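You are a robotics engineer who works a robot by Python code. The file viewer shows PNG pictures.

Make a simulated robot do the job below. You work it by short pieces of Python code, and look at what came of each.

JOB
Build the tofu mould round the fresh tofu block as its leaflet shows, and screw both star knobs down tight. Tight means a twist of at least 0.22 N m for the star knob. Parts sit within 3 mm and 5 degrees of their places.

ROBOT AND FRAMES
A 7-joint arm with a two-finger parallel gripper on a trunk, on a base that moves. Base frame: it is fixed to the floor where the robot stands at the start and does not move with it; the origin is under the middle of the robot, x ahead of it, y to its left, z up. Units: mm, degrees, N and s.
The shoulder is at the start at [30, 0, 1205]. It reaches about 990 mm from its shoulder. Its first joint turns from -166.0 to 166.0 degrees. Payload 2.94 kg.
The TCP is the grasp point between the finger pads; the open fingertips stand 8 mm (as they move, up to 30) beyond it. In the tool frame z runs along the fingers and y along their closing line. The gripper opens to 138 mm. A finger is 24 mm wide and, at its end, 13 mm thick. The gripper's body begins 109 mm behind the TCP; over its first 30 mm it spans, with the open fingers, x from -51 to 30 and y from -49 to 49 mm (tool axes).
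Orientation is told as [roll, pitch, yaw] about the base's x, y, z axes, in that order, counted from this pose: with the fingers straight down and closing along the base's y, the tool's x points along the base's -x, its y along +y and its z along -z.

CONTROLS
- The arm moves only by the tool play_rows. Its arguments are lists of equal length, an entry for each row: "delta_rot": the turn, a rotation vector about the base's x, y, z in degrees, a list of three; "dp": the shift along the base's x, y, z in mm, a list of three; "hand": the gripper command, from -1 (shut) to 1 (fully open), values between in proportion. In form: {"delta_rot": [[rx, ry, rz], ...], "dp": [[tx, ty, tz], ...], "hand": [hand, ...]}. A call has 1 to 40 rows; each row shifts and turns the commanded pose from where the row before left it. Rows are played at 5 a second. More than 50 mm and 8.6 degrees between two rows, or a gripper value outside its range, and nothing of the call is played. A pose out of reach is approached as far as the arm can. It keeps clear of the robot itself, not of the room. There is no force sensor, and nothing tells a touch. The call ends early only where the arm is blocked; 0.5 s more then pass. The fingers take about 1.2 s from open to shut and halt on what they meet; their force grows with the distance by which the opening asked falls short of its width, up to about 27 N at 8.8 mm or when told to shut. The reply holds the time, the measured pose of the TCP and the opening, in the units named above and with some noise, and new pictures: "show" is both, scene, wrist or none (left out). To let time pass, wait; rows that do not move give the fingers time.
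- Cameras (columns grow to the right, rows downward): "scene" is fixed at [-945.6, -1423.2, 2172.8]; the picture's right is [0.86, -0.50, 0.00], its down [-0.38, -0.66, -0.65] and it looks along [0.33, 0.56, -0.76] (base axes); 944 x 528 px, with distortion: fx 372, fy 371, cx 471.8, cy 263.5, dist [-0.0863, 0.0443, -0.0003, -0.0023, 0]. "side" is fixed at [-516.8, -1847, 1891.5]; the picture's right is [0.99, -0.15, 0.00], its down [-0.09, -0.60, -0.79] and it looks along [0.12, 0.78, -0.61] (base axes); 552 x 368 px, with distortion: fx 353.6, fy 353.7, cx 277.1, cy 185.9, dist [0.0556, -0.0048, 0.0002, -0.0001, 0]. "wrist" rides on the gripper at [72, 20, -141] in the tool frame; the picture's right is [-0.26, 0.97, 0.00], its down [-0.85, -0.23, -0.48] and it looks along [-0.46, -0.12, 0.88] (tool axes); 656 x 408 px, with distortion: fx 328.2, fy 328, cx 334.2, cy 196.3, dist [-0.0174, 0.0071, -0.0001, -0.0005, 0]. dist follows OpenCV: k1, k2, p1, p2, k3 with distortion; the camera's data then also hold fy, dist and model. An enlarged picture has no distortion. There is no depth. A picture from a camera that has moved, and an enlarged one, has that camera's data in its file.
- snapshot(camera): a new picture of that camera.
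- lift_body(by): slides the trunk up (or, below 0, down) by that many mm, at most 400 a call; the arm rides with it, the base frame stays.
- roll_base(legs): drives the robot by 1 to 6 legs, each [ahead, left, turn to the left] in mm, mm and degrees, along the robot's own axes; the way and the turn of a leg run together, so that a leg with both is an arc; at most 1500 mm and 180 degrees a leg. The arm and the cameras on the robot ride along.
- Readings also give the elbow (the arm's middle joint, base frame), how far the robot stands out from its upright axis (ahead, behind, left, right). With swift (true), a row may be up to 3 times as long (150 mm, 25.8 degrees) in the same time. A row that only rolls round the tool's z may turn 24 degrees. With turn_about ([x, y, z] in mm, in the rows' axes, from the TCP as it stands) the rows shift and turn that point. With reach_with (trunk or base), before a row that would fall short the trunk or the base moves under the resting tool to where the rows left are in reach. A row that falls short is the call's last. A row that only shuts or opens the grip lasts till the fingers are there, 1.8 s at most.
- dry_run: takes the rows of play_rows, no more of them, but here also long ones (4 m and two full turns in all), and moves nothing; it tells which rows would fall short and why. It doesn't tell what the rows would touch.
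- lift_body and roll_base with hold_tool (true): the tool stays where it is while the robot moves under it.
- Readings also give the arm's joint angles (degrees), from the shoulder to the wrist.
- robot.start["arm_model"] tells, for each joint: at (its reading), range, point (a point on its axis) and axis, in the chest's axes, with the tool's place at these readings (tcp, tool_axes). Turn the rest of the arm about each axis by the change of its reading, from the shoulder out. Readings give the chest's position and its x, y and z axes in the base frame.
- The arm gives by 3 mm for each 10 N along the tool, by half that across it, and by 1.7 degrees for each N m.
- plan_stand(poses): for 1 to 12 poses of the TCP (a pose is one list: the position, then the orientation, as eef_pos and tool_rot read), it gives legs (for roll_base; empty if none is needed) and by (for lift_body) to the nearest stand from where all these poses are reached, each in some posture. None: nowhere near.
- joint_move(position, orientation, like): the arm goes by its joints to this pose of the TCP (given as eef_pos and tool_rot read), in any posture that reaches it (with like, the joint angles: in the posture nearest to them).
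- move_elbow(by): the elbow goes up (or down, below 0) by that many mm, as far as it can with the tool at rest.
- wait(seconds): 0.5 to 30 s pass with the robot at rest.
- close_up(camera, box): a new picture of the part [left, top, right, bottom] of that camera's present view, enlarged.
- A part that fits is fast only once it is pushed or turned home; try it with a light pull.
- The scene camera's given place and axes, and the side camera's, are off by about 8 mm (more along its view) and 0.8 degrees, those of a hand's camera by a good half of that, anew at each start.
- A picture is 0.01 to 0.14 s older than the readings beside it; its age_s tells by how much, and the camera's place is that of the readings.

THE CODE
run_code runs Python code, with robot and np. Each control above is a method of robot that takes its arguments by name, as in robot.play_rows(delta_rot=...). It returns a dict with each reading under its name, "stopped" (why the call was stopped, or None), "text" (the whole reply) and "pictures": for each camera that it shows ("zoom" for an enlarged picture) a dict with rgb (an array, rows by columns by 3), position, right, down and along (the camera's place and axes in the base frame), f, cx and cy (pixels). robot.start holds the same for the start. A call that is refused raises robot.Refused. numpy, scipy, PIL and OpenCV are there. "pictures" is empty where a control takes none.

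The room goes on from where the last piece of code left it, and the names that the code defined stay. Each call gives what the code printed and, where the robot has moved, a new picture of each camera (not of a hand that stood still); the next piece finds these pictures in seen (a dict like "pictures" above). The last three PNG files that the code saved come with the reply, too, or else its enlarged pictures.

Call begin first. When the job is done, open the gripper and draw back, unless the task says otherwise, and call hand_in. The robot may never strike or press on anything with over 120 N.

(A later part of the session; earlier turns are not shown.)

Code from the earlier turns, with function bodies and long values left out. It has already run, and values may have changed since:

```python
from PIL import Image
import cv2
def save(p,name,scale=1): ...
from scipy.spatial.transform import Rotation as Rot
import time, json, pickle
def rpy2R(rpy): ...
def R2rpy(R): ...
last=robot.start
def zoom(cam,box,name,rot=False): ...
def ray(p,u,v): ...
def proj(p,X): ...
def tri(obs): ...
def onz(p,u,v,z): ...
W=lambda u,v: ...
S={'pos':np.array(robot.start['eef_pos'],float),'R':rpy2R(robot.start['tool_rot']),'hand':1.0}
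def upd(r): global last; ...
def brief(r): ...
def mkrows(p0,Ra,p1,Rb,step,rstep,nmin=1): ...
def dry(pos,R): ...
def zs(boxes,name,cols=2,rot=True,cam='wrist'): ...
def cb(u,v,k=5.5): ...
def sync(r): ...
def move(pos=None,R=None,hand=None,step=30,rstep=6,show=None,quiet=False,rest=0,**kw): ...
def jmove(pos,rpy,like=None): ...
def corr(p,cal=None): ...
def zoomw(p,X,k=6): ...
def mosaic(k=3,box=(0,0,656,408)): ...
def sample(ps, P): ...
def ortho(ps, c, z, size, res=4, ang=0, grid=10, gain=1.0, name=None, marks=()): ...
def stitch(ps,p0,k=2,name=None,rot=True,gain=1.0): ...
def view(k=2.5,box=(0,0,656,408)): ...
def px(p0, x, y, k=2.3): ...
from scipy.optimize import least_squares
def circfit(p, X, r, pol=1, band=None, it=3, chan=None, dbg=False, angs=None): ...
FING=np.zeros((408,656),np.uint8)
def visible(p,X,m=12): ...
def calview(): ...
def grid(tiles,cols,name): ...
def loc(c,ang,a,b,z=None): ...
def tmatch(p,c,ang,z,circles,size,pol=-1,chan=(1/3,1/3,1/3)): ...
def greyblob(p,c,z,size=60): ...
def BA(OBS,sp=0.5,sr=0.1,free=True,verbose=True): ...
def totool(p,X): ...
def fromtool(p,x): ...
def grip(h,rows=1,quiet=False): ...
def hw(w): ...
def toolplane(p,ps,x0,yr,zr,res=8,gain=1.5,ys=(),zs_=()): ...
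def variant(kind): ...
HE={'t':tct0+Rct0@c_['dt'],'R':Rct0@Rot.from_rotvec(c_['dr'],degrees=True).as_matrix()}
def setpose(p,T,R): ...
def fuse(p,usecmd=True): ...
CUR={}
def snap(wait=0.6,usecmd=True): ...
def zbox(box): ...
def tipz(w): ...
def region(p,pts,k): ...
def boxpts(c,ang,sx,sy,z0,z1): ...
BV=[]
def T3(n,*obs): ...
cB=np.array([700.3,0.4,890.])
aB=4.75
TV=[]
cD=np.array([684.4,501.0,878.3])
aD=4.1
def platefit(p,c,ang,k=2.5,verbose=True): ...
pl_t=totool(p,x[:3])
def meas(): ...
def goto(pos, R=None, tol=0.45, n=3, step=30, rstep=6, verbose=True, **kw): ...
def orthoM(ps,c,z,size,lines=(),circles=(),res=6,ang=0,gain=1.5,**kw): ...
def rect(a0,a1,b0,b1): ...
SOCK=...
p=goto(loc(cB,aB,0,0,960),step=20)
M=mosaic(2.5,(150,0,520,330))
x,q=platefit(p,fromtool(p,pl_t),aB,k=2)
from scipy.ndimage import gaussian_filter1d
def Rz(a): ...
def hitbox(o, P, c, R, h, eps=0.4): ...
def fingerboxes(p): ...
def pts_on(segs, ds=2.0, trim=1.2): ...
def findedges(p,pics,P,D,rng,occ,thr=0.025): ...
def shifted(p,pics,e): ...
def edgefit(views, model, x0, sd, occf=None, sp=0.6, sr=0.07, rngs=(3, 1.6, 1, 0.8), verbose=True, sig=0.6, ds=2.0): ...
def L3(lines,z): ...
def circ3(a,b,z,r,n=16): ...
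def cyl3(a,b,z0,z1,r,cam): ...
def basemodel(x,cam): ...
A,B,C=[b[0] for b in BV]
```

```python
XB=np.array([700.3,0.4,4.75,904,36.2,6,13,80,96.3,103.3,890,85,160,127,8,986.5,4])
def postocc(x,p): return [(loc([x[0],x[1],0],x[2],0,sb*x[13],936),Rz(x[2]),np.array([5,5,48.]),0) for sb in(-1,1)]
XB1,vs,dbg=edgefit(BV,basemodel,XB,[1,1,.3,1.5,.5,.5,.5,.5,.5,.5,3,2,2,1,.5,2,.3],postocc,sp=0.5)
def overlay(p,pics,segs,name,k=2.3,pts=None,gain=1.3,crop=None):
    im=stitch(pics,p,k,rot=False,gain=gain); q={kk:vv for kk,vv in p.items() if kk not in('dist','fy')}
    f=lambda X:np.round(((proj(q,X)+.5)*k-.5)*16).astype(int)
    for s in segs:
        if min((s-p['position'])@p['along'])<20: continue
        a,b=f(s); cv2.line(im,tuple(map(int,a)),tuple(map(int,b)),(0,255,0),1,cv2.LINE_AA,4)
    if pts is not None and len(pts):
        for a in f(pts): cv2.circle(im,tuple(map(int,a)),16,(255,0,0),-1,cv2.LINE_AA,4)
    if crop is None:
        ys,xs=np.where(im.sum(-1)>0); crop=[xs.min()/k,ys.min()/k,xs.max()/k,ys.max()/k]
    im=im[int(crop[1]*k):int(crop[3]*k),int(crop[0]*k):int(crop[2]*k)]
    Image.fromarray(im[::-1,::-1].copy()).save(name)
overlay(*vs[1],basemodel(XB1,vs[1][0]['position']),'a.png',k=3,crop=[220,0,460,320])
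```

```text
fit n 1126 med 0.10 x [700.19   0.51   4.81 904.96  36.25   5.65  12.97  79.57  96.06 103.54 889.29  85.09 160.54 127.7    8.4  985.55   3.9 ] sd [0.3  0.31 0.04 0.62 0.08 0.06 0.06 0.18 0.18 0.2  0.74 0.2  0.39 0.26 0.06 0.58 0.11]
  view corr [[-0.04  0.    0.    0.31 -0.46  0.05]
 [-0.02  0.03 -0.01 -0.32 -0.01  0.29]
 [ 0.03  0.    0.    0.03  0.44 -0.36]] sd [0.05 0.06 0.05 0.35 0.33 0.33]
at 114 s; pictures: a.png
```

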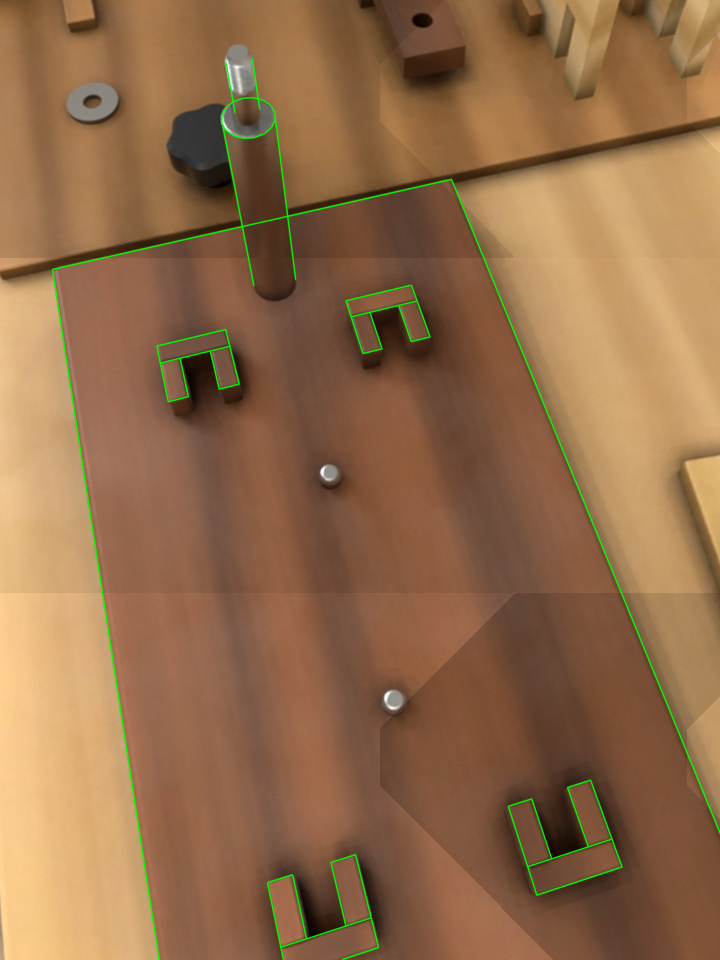

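```python
XB=XB1.copy(); cB=np.array([XB[0],XB[1],891.]); aB=XB[2]
PLACED=[]; HELD=[]
def tob(X): return Rz(aB).T@(np.array(X,float)-cB*[1,1,0])
def frb(a,b,z): return loc(cB,aB,a,b,z)
def occall(x,p): return postocc(XB,p)+PLACED+[(fromtool(p,c),p['Rt']@R,np.array(h,float)) for c,R,h in HELD]
EXTRA=[]
def worldmodel(cam):
    sg=basemodel(XB,cam)
    return np.concatenate([sg]+EXTRA) if EXTRA else sg
def localize(k=2.6,name=None,verbose=True,box=None):
    p=meas(); M=region(p,boxpts(cB,aB,180,330,890,905)+[frb(0,s*128,1010) for s in(-1,1) if (frb(0,s*128,1010)-p['position'])@p['along']>40],k) if box is None else mosaic(k,box)
    sg=worldmodel(p['position'])
    _,vs,dbg=edgefit([(p,M)],lambda x,cam:sg,[],[],occall,sp=0.9,sr=0.08,rngs=(3,1.5,0.9),verbose=verbose)
    p,M=vs[0]; CUR['p']=p; CUR['M']=M
    if name: overlay(p,M,sg,name,k=2,pts=dbg[0])
    print('  TCP in base frame',tob(p['tcp']),'rot',R2rpy(Rz(aB).T@p['Rt']))
    return p,M
def nudge(p,pos,R=None,**kw):
    # shift from the localized pose p to the wanted pose
    S['pos']=p['tcp'].copy(); S['R']=p['Rt'].copy(); return move(pos,R,quiet=True,**kw)
HELD[:]=[(pl_t+[0,0,5],np.eye(3),[62.5,29.5,5.5])]
t0=time.time(); p,M=localize(); print(time.time()-t0)
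nudge(p,frb(0,0,934),[0,0,aB+90.19],step=10)
p,M=localize(name='a.png'); x,q=platefit(p,fromtool(p,pl_t),aB,k=2); print(tob(x[:3]),x[3]-aB)
```

```text
fit n 108 med 0.07 x [] sd []
  view corr [[-0.02  0.01 -0.02  0.52 -0.28 -1.01]] sd [0.07 0.07 0.05 0.13 0.29 0.27]
  TCP in base frame [  0.99  -0.06 960.7 ] rot [-0.12  0.22 90.05]
11.796072483062744
  fit n 101 med 0.06 x [] sd []
  view corr [[-0.03 -0.01  0.05  0.52 -0.02 -1.09]] sd [0.07 0.07 0.05 0.13 0.3  0.27]
  TCP in base frame [ -0.74  -0.28 933.69] rot [ 0.01  0.2  90.46]
plate [699.4    0.05 913.11   5.09  -0.32   0.06] 14 rms px 0.09916951121056286
[ -0.82  -0.39 913.11] 0.28049512941823984
at 116 s; pictures: scene, wrist, side, a.png
```

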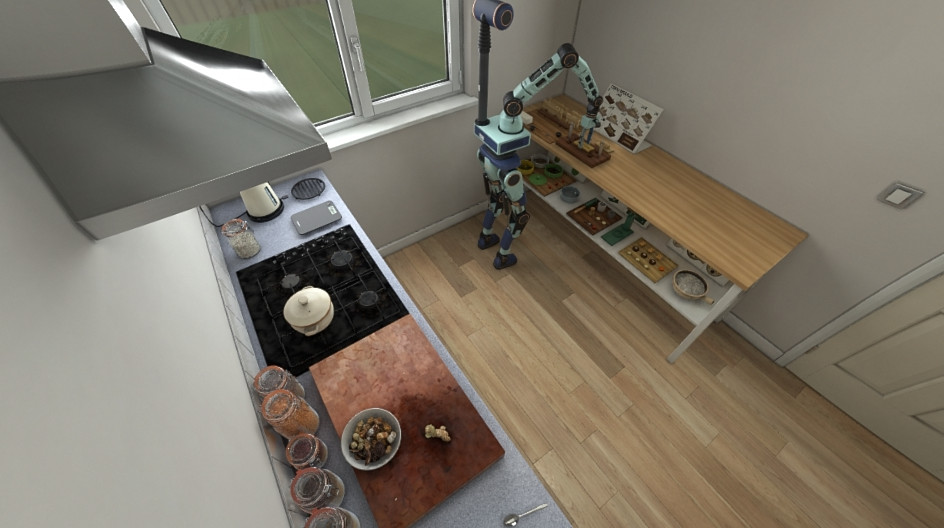

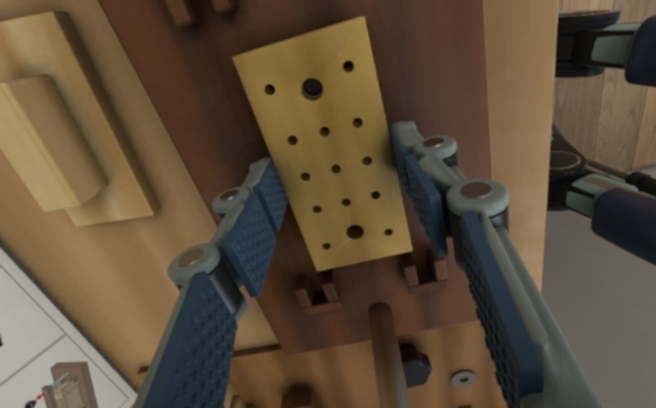

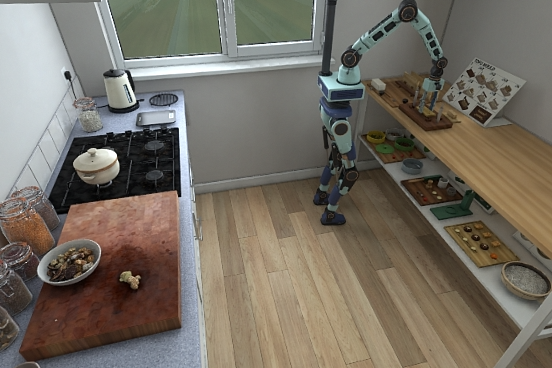

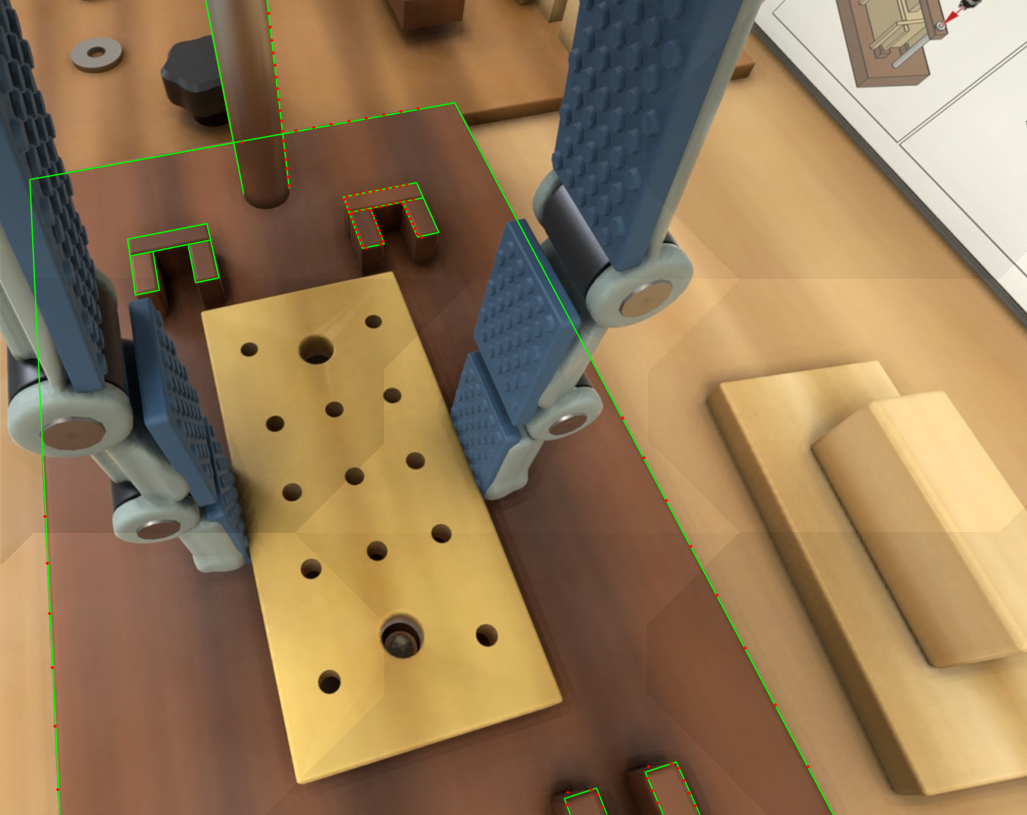

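```python
def fingerboxes(p):
    w=p['w']; tz=tipz(w); out=[]
    for s in(-1,1):
        out.append((fromtool(p,[0,s*(w/2+6.5),tz-17]),p['Rt'],np.array([13,7,19.])))
        out.append((fromtool(p,[0,s*(w/2+12),tz-37]),p['Rt'],np.array([14,11,10.])))
        if w<75:
            out.append((fromtool(p,[0,s*(w/2+11),tz-62]),p['Rt'],np.array([14,12,24.])))
            out.append((fromtool(p,[0,s*(w/4+26),-80]),p['Rt'],np.array([13,10,25.])))
    return out
nudge(p,frb(0,0,930.5),[0,0,aB+90.19],step=5)
p,M=localize()
nudge(p,frb(0,0,921.8),[0,0,aB+90.19],step=2)
p,M=localize(); x,q=platefit(p,fromtool(p,pl_t),aB,k=2); print(tob(x[:3]),x[3]-aB,totool(p,x[:3])); save(q,'a.png')
```

```text
fit n 173 med 0.07 x [] sd []
  view corr [[-0.05  0.01 -0.01  0.26 -0.41 -1.35]] sd [0.07 0.07 0.05 0.11 0.29 0.24]
  TCP in base frame [  0.9    0.25 930.88] rot [ 0.45 -0.04 90.01]
  fit n 179 med 0.06 x [] sd []
  view corr [[-0.06  0.02 -0.02  0.51 -0.41 -1.46]] sd [0.07 0.07 0.05 0.11 0.28 0.22]
  TCP in base frame [  0.05  -0.91 922.84] rot [-0.14 -0.17 90.04]
plate [700.27  -0.39 902.28   4.66  -0.04  -0.08] 14 rms px 0.1422057327242568
[  0.    -0.9  902.28] -0.14455301110798846 [ 0.06  0.09 20.56]
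at 119 s; pictures: scene, wrist, side, a.png
```

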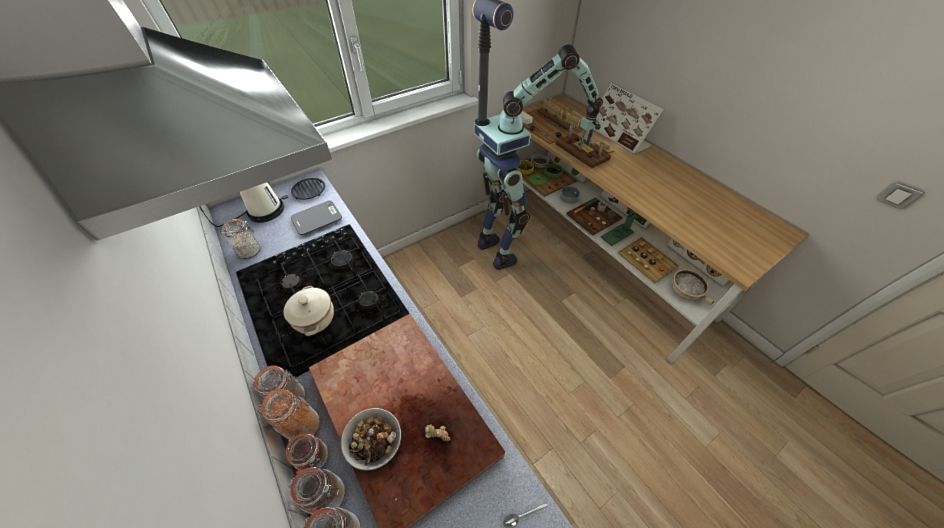

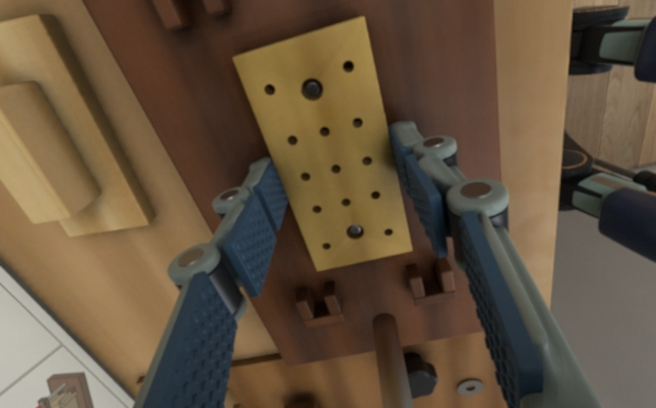

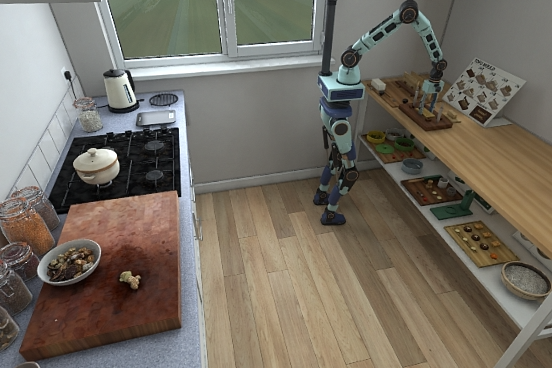

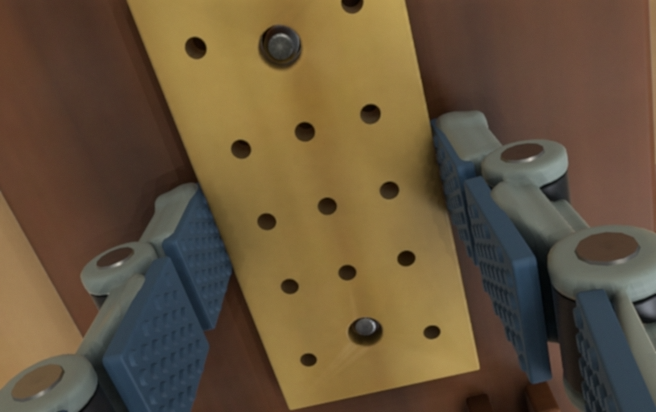

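```python
move(S['pos']+[0,0,-1.2],quiet=True)
grip(hw(72),3); HELD[:]=[]
move(S['pos']+[0,0,45],step=10,quiet=True)
PLACED.append((frb(0,0,896),Rz(aB),np.array([29,62,5.]),0))
p,M=localize(); x,q=platefit(p,frb(0,0,901),aB,k=2.3); print(tob(x[:3]),x[3]-aB)
# how repeatable are small moves? (free air, 65 mm above the plate)
def quickpose():
    p=meas(); x,q=platefit(p,frb(0,0,901),aB,k=2.3,verbose=False); return p,x
p,x0=quickpose(); prev=p['tcp']-(x0[:3]-x0[:3]); pr=p
for d in [(0,0,0),(0,0,0),(0,0,-5),(0,0,-5),(0,0,10),(1,0,0),(-1,0,0),(0,1,0),(0,-1,0),(0,0,0)]:
    move(S['pos']+d,quiet=True); p,x=quickpose(); true=p['tcp']-(x[:3]-x0[:3])
    print(d,'cmd',S['pos'],'seen-cmd',true-S['pos'],'eef-cmd',np.array(last['eef_pos'])-S['pos'],'rot',R2rpy(p['Rt']),last['chest position'])
```

```text
t 120.8 pos [699.1  -0.2 920.1] rot [-0.2 -0.2 94.9] w 71.8 | cmd [700.19   0.51 920.6 ] [ 0.  0. 95.] stopped None
  fit n 234 med 0.07 x [] sd []
  view corr [[-0.02  0.04 -0.01  0.08  0.17 -0.19]] sd [0.07 0.06 0.05 0.12 0.25 0.24]
  TCP in base frame [ -0.63  -0.29 965.37] rot [-0.18 -0.16 90.01]
plate [700.13  -0.41 902.57   4.69  -0.03  -0.01] 13 rms px 0.08657931905224978
[ -0.14  -0.91 902.57] -0.1221932701135442
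(0, 0, 0) cmd [700.19   0.51 965.6 ] seen-cmd [-0.57 -0.49 -0.01] eef-cmd [-0.29 -1.01  0.7 ] rot [-0.23 -0.17 94.84] [216.6, 170.4, 1211.2]
(0, 0, 0) cmd [700.19   0.51 965.6 ] seen-cmd [-0.57 -0.52  0.  ] eef-cmd [-0.29 -1.01  0.7 ] rot [-0.23 -0.17 94.84] [216.6, 170.4, 1211.2]
(0, 0, -5) cmd [700.19   0.51 960.6 ] seen-cmd [-0.26 -0.54  0.19] eef-cmd [ 0.61 -0.51  0.5 ] rot [-0.23 -0.18 94.87] [216.6, 170.4, 1211.2]
(0, 0, -5) cmd [700.19   0.51 955.6 ] seen-cmd [-0.22 -0.53  0.15] eef-cmd [-0.19 -0.91  0.2 ] rot [-0.21 -0.19 94.84] [216.6, 170.4, 1211.2]
(0, 0, 10) cmd [700.19   0.51 965.6 ] seen-cmd [-0.17 -0.61  0.21] eef-cmd [-0.19 -1.31  0.9 ] rot [-0.24 -0.16 94.88] [216.6, 170.4, 1211.2]
(1, 0, 0) cmd [701.19   0.51 965.6 ] seen-cmd [ 0.03 -0.66  0.08] eef-cmd [-1.09 -0.41  0.4 ] rot [-0.22 -0.23 94.91] [216.6, 170.4, 1211.2]
(-1, 0, 0) cmd [700.19   0.51 965.6 ] seen-cmd [-0.34 -0.99  0.07] eef-cmd [-0.19 -1.31 -0.7 ] rot [-0.2  -0.2  94.84] [216.6, 170.4, 1211.2]
(0, 1, 0) cmd [700.19   1.51 965.6 ] seen-cmd [ 0.14 -1.13  0.04] eef-cmd [ 0.51 -1.71 -0.1 ] rot [-0.2  -0.22 94.84] [216.6, 170.4, 1211.2]
(0, -1, 0) cmd [700.19   0.51 965.6 ] seen-cmd [ 0.14 -0.15  0.08] eef-cmd [ 0.51 -0.71 -0.1 ] rot [-0.2  -0.22 94.84] [216.6, 170.4, 1211.2]
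(0, 0, 0) cmd [700.19   0.51 965.6 ] seen-cmd [ 0.12 -0.14  0.06] eef-cmd [ 0.51 -0.71 -0.1 ] rot [-0.2  -0.22 94.84] [216.6, 170.4, 1211.2]
at 134 s; pictures: scene, wrist, side, 415_zoom.png, 419_zoom.png, 423_zoom.png
```

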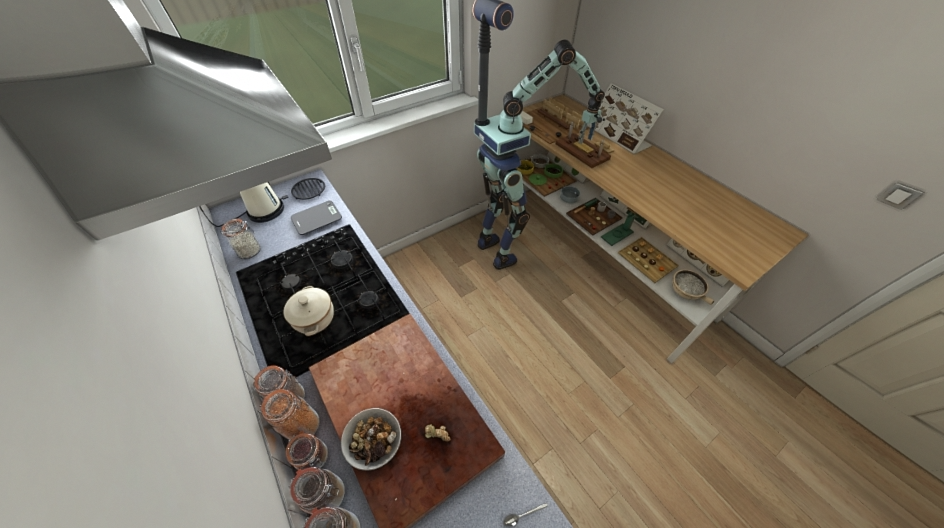

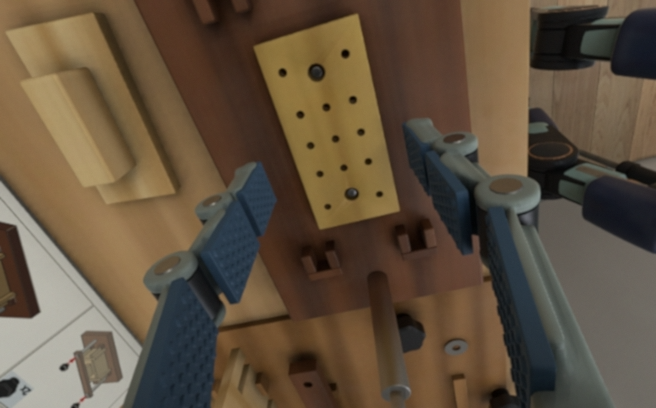

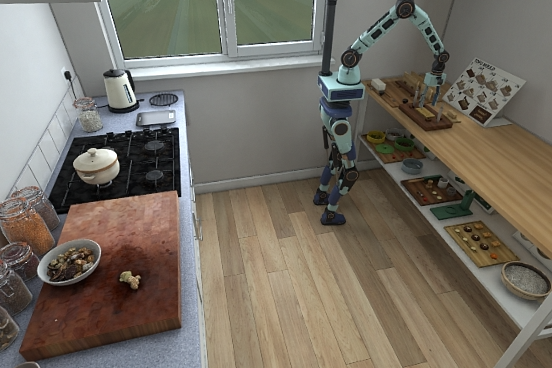

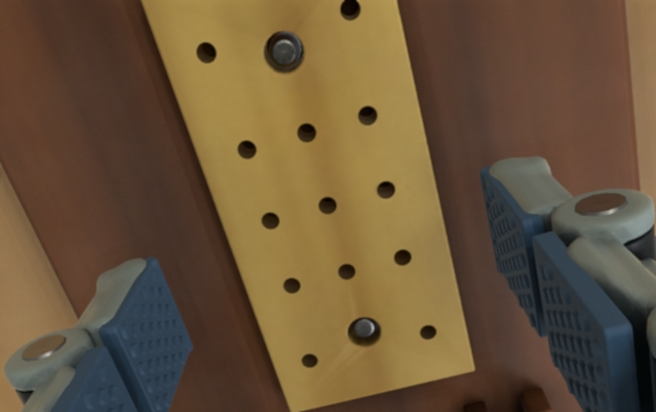

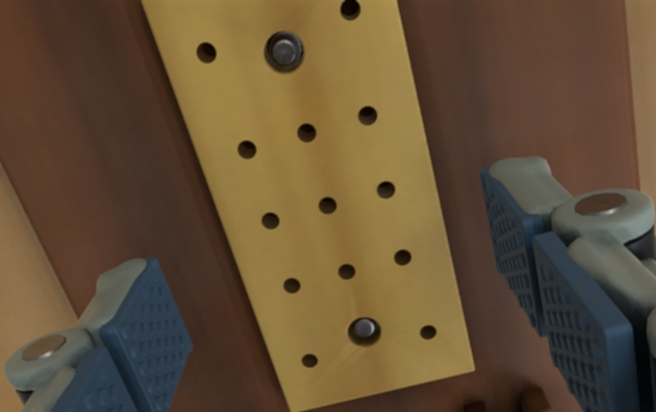

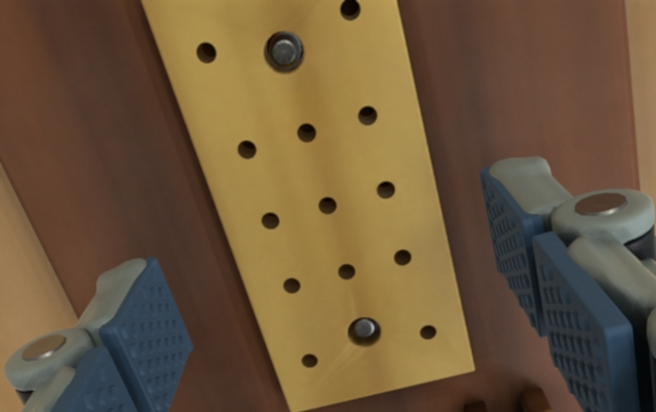

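```python
ZPL=902.4; cB[2]=892.4
def nudge(p,pos,yaw=None,gain=1.0,**kw):
    # shift from the located pose p towards pos; only yaw is trimmed, small tilts are left alone
    d=np.array(pos,float)-p['tcp']; d[:2]*=gain; R=S['R']
    if yaw is not None:
        dy=(yaw-R2rpy(p['Rt'])[2]+180)%360-180
        if abs(dy)>0.08: R=Rot.from_rotvec(-p['Rt'][:,2]*dy,degrees=True).as_matrix()@R
    S['pos']=p['tcp'].copy(); return move(p['tcp']+d,R,quiet=True,**kw)
def travel(pos,yaw,z=1080,hand=None,step=35,via=None):
    if S['pos'][2]<z-1: move([*S['pos'][:2],z],step=min(step,25),quiet=True)
    if via is not None: move([*via,z],[0,0,yaw],step=step,rstep=8,quiet=True)
    move([pos[0],pos[1],z],[0,0,yaw],hand=hand,step=step,rstep=8,quiet=True)
    return move(pos,step=min(step,25))
def boxedges(c,ang,ha,hb,z0,z1,cam,rr=0.0,top=True):
    # visible edges of an upright box; rr: edge rounding
    R=Rz(ang); cl=R.T@(cam-np.array([c[0],c[1],0])); sg=[]
    def e(p0,p1,n1,n2):
        p0,p1,n1,n2=map(lambda v:np.array(v,float),(p0,p1,n1,n2)); v1=(cl-p0)@n1>0; v2=(cl-p0)@n2>0
        if not(v1 or v2): return
        d=(p1-p0)/np.linalg.norm(p1-p0); n=(n1+n2)/np.sqrt(2)
        if v1!=v2:
            m=np.cross(d,cl-p0); m/=np.linalg.norm(m); n=m*np.sign(m@(n1+n2))
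        o=rr*(n-n1-n2); sg.append([p0+o+d*rr,p1+o-d*rr])
    for s in(-1,1):
        for z,nz in((z1,1),(z0,-1)):
            e([s*ha,-hb,z],[s*ha,hb,z],[s,0,0],[0,0,nz]); e([-ha,s*hb,z],[ha,s*hb,z],[0,s,0],[0,0,nz])
        for t in(-1,1): e([s*ha,t*hb,z0],[s*ha,t*hb,z1],[s,0,0],[0,t,0])
    return np.array(sg)@R.T+np.array([c[0],c[1],0])
travel([597.8,494.9,975],94.0)
p=meas(); M=mosaic(2.2,(200,0,480,300)); TV.append((p,M))
def tofumodel(x,cam): return boxedges(x[:2],x[2],x[3],x[4],x[5],x[6],cam,x[7])
TV=[(dict(p_,w=p_.get('w',138)),M_) for p_,M_ in TV]
XT,vs,dbg=edgefit(TV,tofumodel,[597.8,494.9,4,27,58,868.5,912,2.5],[1,1,.5,1,1,2,2,1])
print(totool(vs[2][0],[XT[0],XT[1],XT[6]]))
overlay(*vs[2],tofumodel(XT,vs[2][0]['position']),'a.png',k=2,pts=dbg[2])
```

```text
t 140.3 pos [598.4 494.2 975.8] rot [-0.1 -0.3 94.2] w 71.8 | cmd [597.8 494.9 975. ] [ 0.  0. 94.] stopped None
  fit n 422 med 0.03 x [597.28 494.85   4.05  27.23  58.27 869.05 911.31   3.27] sd [0.35 0.41 0.08 0.13 0.25 1.06 0.86 0.38]
  view corr [[ 0.01 -0.01 -0.01  0.2   0.23  0.15]
 [ 0.01  0.01  0.01 -0.47  0.13  0.2 ]
 [ 0.   -0.01  0.    0.46 -0.34 -0.34]] sd [0.07 0.07 0.06 0.4  0.4  0.41]
[ 0.06  1.12 64.56]
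at 141 s; pictures: scene, wrist, side, a.png
```

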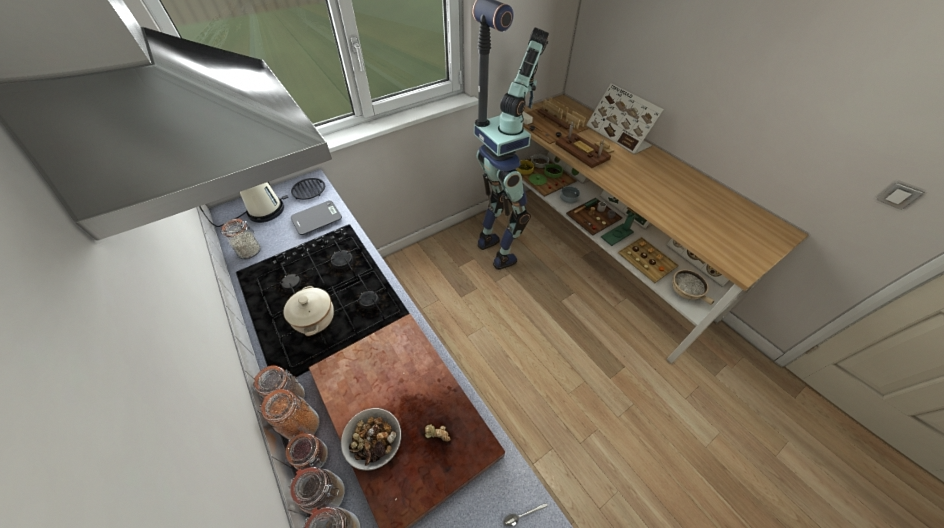

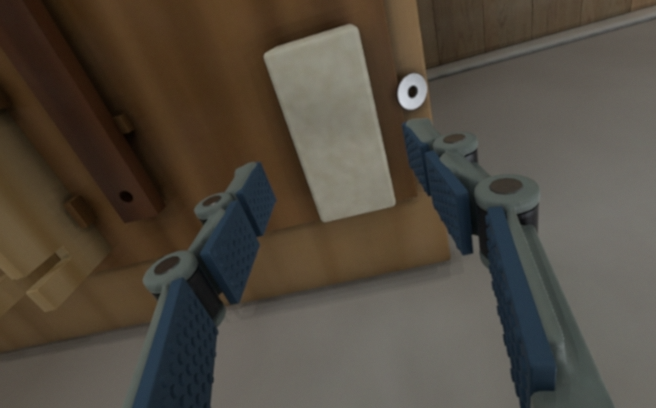

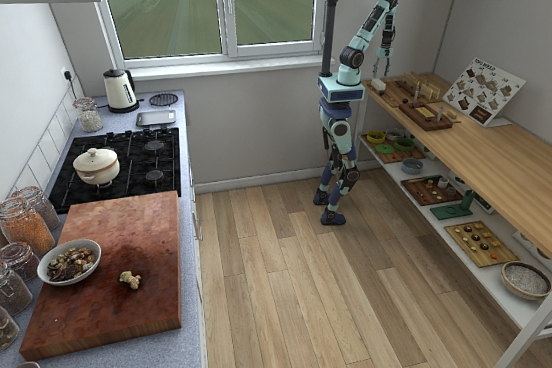

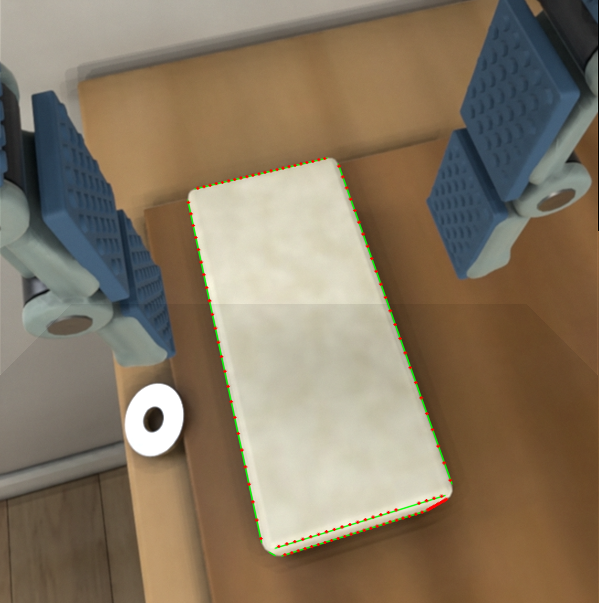

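```python
p=vs[2][0]
nudge(p,[XT[0],XT[1],908],step=10)
def tofufit(c,ztop,ang=XT[2],name=None,p=None):
    p=p or meas(); M=mosaic(2.0,(180,0,480,330))
    m=lambda x,cam: boxedges(x[:2],x[2],27.1,58.1,x[3]-42,x[3],cam,3.0)
    x,vs,dbg=edgefit([(p,M)],m,[c[0],c[1],ang,ztop],[3,3,1,5],sp=0.001,sr=0.001,verbose=False)
    t=totool(p,[x[0],x[1],x[3]]); print('  tofu',x,'in tool',t,'yaw rel',x[2]+90-R2rpy(p['Rt'])[2],'w',last['grip_width'])
    if name: overlay(*vs[0],m(x,p['position']),name,k=2,pts=dbg[0])
    return x,t,p
x,t,p=tofufit(XT,911.5)
if abs(t[1])>0.4: move(S['pos']+p['Rt']@[0,t[1],0],quiet=True); x,t,p=tofufit(XT,911.5)
for w in(63,59.5,56.2,52.7): grip(hw(w),2)
x,t,p=tofufit(XT,911.5)
move(S['pos']+[0,0,8],step=2)
x,t,p=tofufit(XT,918,name='a.png')
```

```text
tofu [597.26 494.55   4.02 911.67] in tool [ 0.62  0.11 -3.26] yaw rel -0.21363906093384344 w 71.8
t 144.4 pos [597.5 494.2 908.5] rot [-0.1 -0.3 94.3] w 63.0 | cmd [597.28 494.85 908.  ] [ 0.  0. 94.] stopped None
t 145.0 pos [597.4 494.3 908.5] rot [-0.3 -0.3 93.7] w 59.2 | cmd [597.28 494.85 908.  ] [ 0.  0. 94.] stopped None
t 145.6 pos [597.5 494.2 908.6] rot [-0.2 -0.2 94.2] w 56.0 | cmd [597.28 494.85 908.  ] [ 0.  0. 94.] stopped None
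t 146.2 pos [597.4 494.2 908.5] rot [ 0.  -0.2 93.8] w 53.9 | cmd [597.28 494.85 908.  ] [ 0.  0. 94.] stopped None
  tofu [597.44 494.07   3.94 911.35] in tool [ 0.59  0.06 -3.33] yaw rel 0.14446330978280741 w 53.9
t 148.0 pos [597.6 494.3 916.4] rot [ 0.  -0.2 93.8] w 53.9 | cmd [597.28 494.85 916.  ] [ 0.  0. 94.] stopped None
  tofu [597.32 494.74   3.83 919.65] in tool [ 0.59  0.06 -3.27] yaw rel 0.019597282145454642 w 53.9
at 149 s; pictures: scene, wrist, side, a.png
```

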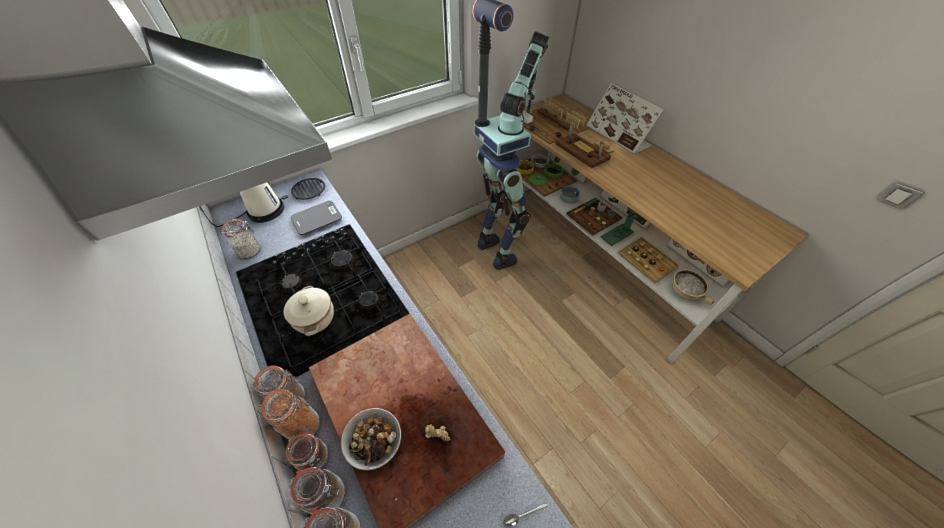

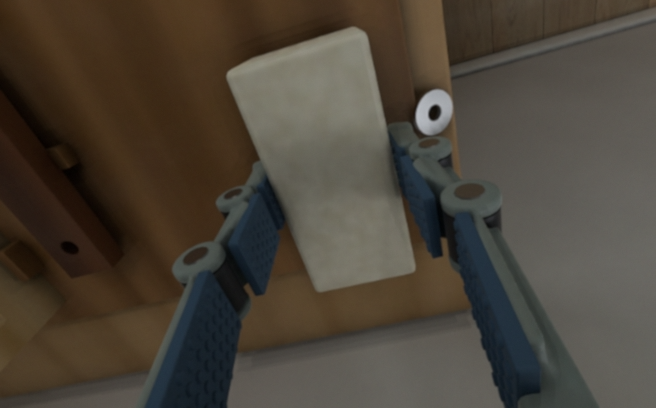

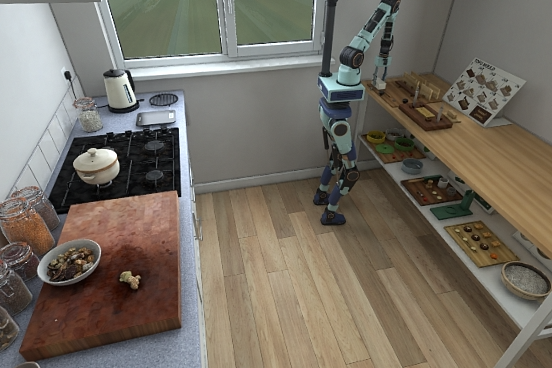

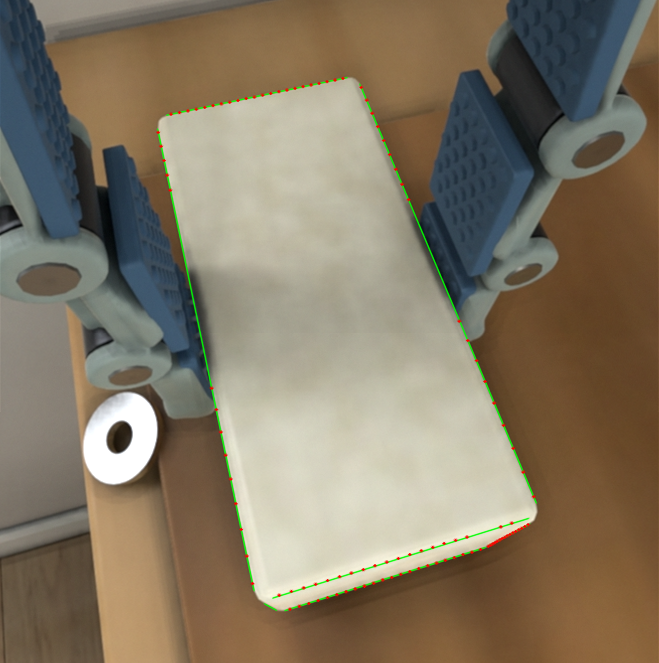

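```python
robot.wait(seconds=4); x,t,p=tofufit(x,x[3])
assert abs(t[2]+3.3)<0.5
move([S['pos'][0],S['pos'][1],965],step=6,quiet=True)
x,t,p=tofufit(x,968)
assert abs(t[2]+3.3)<0.7
move(frb(-90,0,965),[0,0,aB+90],step=15,quiet=True)
move(frb(0,0,965),step=10,quiet=True)
HELD[:]=[(t+[0,0,21],np.eye(3),[58.5,27.5,21.5])]
p,M=localize()
x,t,p=tofufit(fromtool(p,t),fromtool(p,t)[2],aB,p=p,name='a.png'); print(tob([x[0],x[1],x[3]]),x[2]-aB)
```

```text
tofu [597.32 494.73   3.83 919.64] in tool [ 0.6   0.07 -3.27] yaw rel 0.020378424436970022 w 53.9
  tofu [598.   494.86   3.79 968.19] in tool [ 0.58  0.08 -3.26] yaw rel 0.008476665542033857 w 53.9
  fit n 113 med 0.11 x [] sd []
  view corr [[-0.   -0.    0.02  0.58  0.32 -1.  ]] sd [0.07 0.07 0.05 0.13 0.35 0.27]
  TCP in base frame [  0.89  -2.63 963.95] rot [-0.26 -0.08 89.95]
  tofu [701.33  -2.69   4.75 967.23] in tool [ 0.65  0.01 -3.27] yaw rel -0.005635243790763411 w 53.9
[  0.86  -3.28 967.23] -0.05636796567235969
at 166 s; pictures: scene, wrist, side, a.png
```

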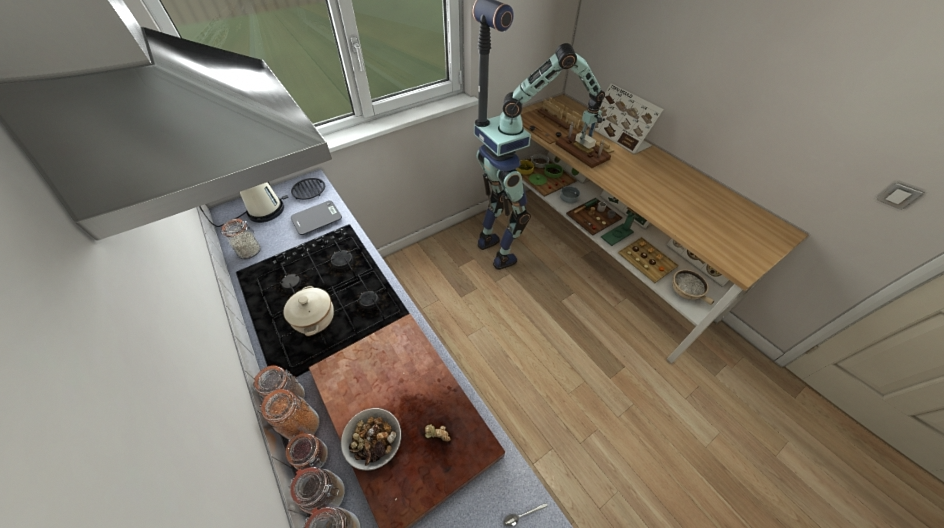

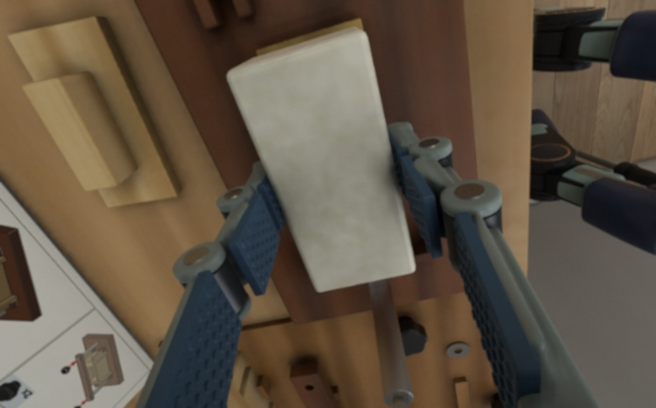

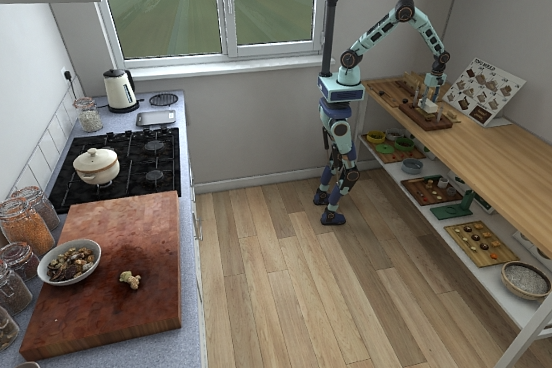

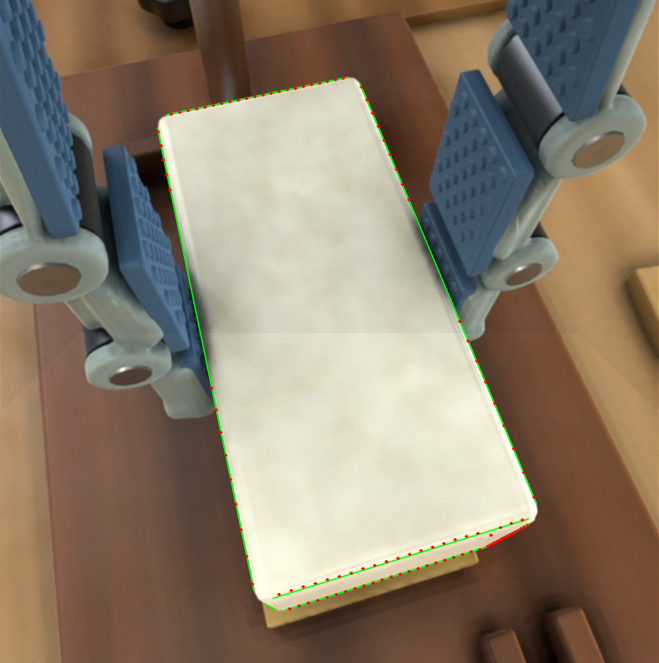

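```python
nudge(p,frb(0,0.3,945),step=5)
p,M=localize(); x,t,p=tofufit(fromtool(p,t),fromtool(p,t)[2],aB,p=p); tb=tob([x[0],x[1],x[3]]); print(tb,x[2]-aB)
if np.hypot(tb[0],tb[1]+0.3)>0.7:
    nudge(p,frb(0,0.3,944),step=5); p,M=localize(); x,t,p=tofufit(fromtool(p,t),fromtool(p,t)[2],aB,p=p); tb=tob([x[0],x[1],x[3]]); print(tb,x[2]-aB)
nudge(p,[*p['tcp'][:2],941.0],step=1)
p,M=localize(); x,t,p=tofufit(fromtool(p,t),fromtool(p,t)[2],aB,p=p); print(tob([x[0],x[1],x[3]]),x[2]-aB)
```

```text
fit n 122 med 0.07 x [] sd []
  view corr [[-0.03  0.01 -0.    0.66  0.22 -0.94]] sd [0.07 0.07 0.05 0.12 0.29 0.25]
  TCP in base frame [ -0.31   1.28 944.8 ] rot [-0.27 -0.13 89.98]
  tofu [699.76   1.04   4.85 948.15] in tool [ 0.71  0.06 -3.35] yaw rel 0.06361654929999361 w 53.9
[ -0.39   0.56 948.15] 0.04504429765148199
  fit n 120 med 0.06 x [] sd []
  view corr [[-0.03 -0.    0.02  0.74  0.24 -1.29]] sd [0.07 0.07 0.05 0.13 0.32 0.26]
  TCP in base frame [ -0.15   1.58 943.8 ] rot [-0.24 -0.05 89.96]
  tofu [699.88   1.29   4.84 947.15] in tool [ 0.78  0.08 -3.35] yaw rel 0.07660827357806 w 53.9
[ -0.25   0.8  947.15] 0.03315497451566163
  fit n 121 med 0.07 x [] sd []
  view corr [[-0.07  0.    0.05  0.26 -0.04 -1.35]] sd [0.07 0.07 0.05 0.13 0.32 0.26]
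  TCP in base frame [  0.02   1.43 940.99] rot [-0.25 -0.1  89.96]
  tofu [700.07   1.23   4.79 944.36] in tool [ 0.69  0.06 -3.37] yaw rel 0.018656997275584786 w 53.9
[ -0.06   0.73 944.36] -0.021929980975132324
at 170 s; pictures: scene, wrist, side, 514_zoom.png, 515_zoom.png, 516_zoom.png
```

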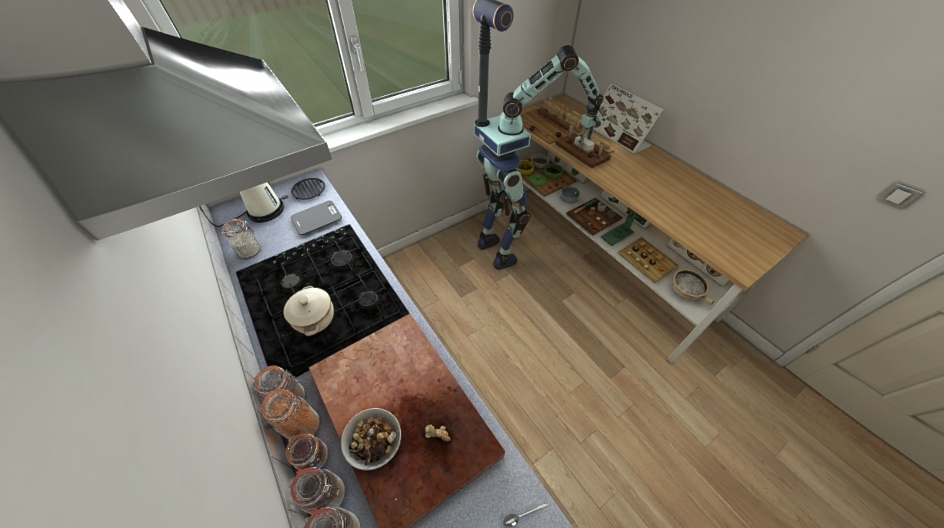

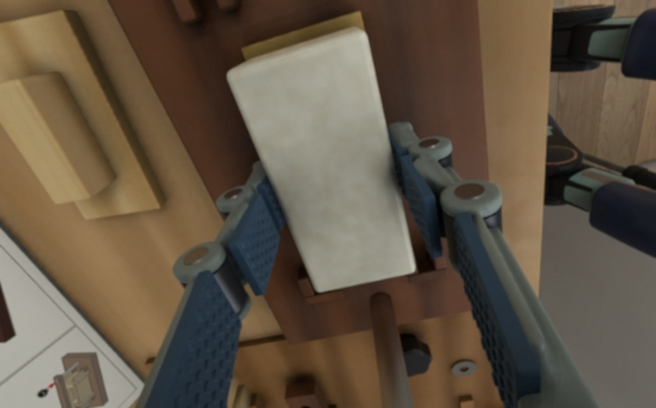

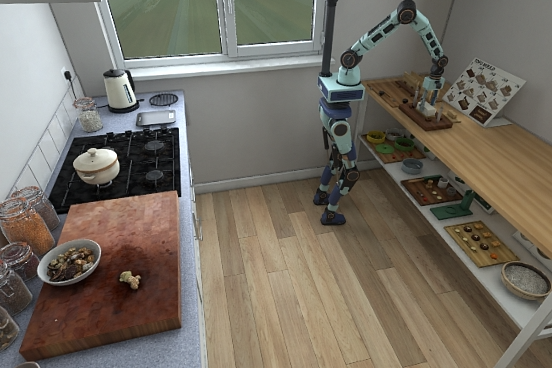

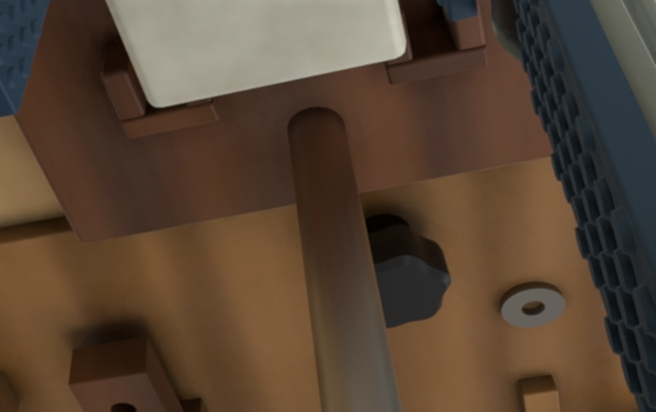

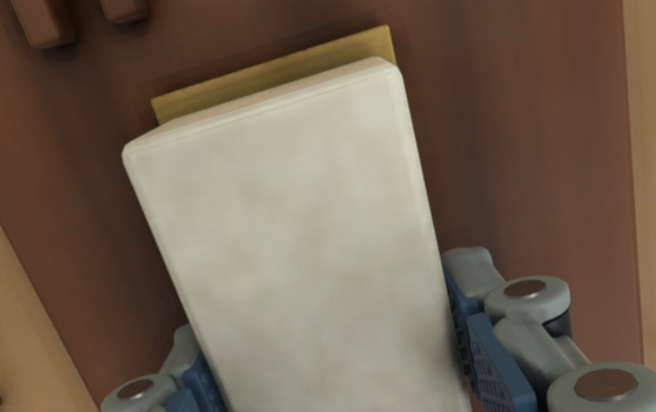

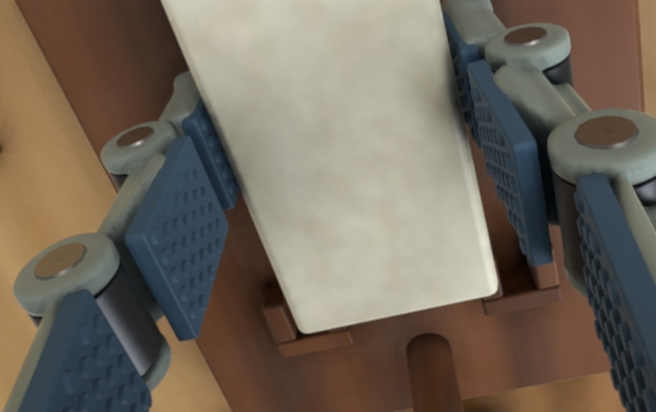

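```python
move(S['pos']+[0,0,-0.5],quiet=True)
grip(hw(60),2,quiet=True); grip(hw(80),2); HELD[:]=[]
move(S['pos']+[0,0,55],step=10,quiet=True)
PLACED.append((frb(0,0.7,923.4),Rz(aB),np.array([27,58,21.]),0))
p,M=localize(); x,t,p=tofufit(frb(0,0.7,944),944.4,aB,p=p); print(tob([x[0],x[1],x[3]]),x[2]-aB); ZTOFU=x[3]
WV=[]
travel([750,380,1080],4.1,hand=1)
p=meas(); M=mosaic(2.6,(60,40,600,330)); WV.append((p,M)); stitch(M,p,2.3,'a.png')
move([835,330,1060],[0,0,94.1],step=35,rstep=8); print(last['joint angles'])
p=meas(); M=mosaic(2.6,(150,0,520,330)); WV.append((p,M)); stitch(M,p,2.3,'b.png');
```

```text
t 172.5 pos [698.8   2.3 942.5] rot [-0.3 -0.2 94.7] w 79.6 | cmd [699.91   2.07 940.5 ] [ 0.    0.   94.81] stopped None
  fit n 249 med 0.11 x [] sd []
  view corr [[-0.03  0.04  0.03  0.54 -0.2  -0.82]] sd [0.07 0.06 0.05 0.14 0.26 0.26]
  TCP in base frame [  0.22   0.79 996.28] rot [-0.28 -0.12 89.97]
  tofu [700.01   0.83   4.76 945.18] in tool [ 0.57  0.62 51.09] yaw rel -0.0247743553996429 w 79.6
[ -0.15   0.33 945.18] -0.05355460422123226
t 179.1 pos [ 750.6  380.1 1082. ] rot [-0.3 -0.1  3.8] w 137.7 | cmd [ 750.  380. 1080.] [0.  0.  4.1] stopped None
t 182.5 pos [ 836.3  328.  1061.5] rot [ 0.1 -0.1 94.2] w 137.7 | cmd [ 835.  330. 1060.] [ 0.   0.  94.1] stopped None
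[2.7, 47.7, 31.8, 69.3, -24.4, 69.5, -65.3]
at 183 s; pictures: scene, wrist, side, a.png, b.png
```

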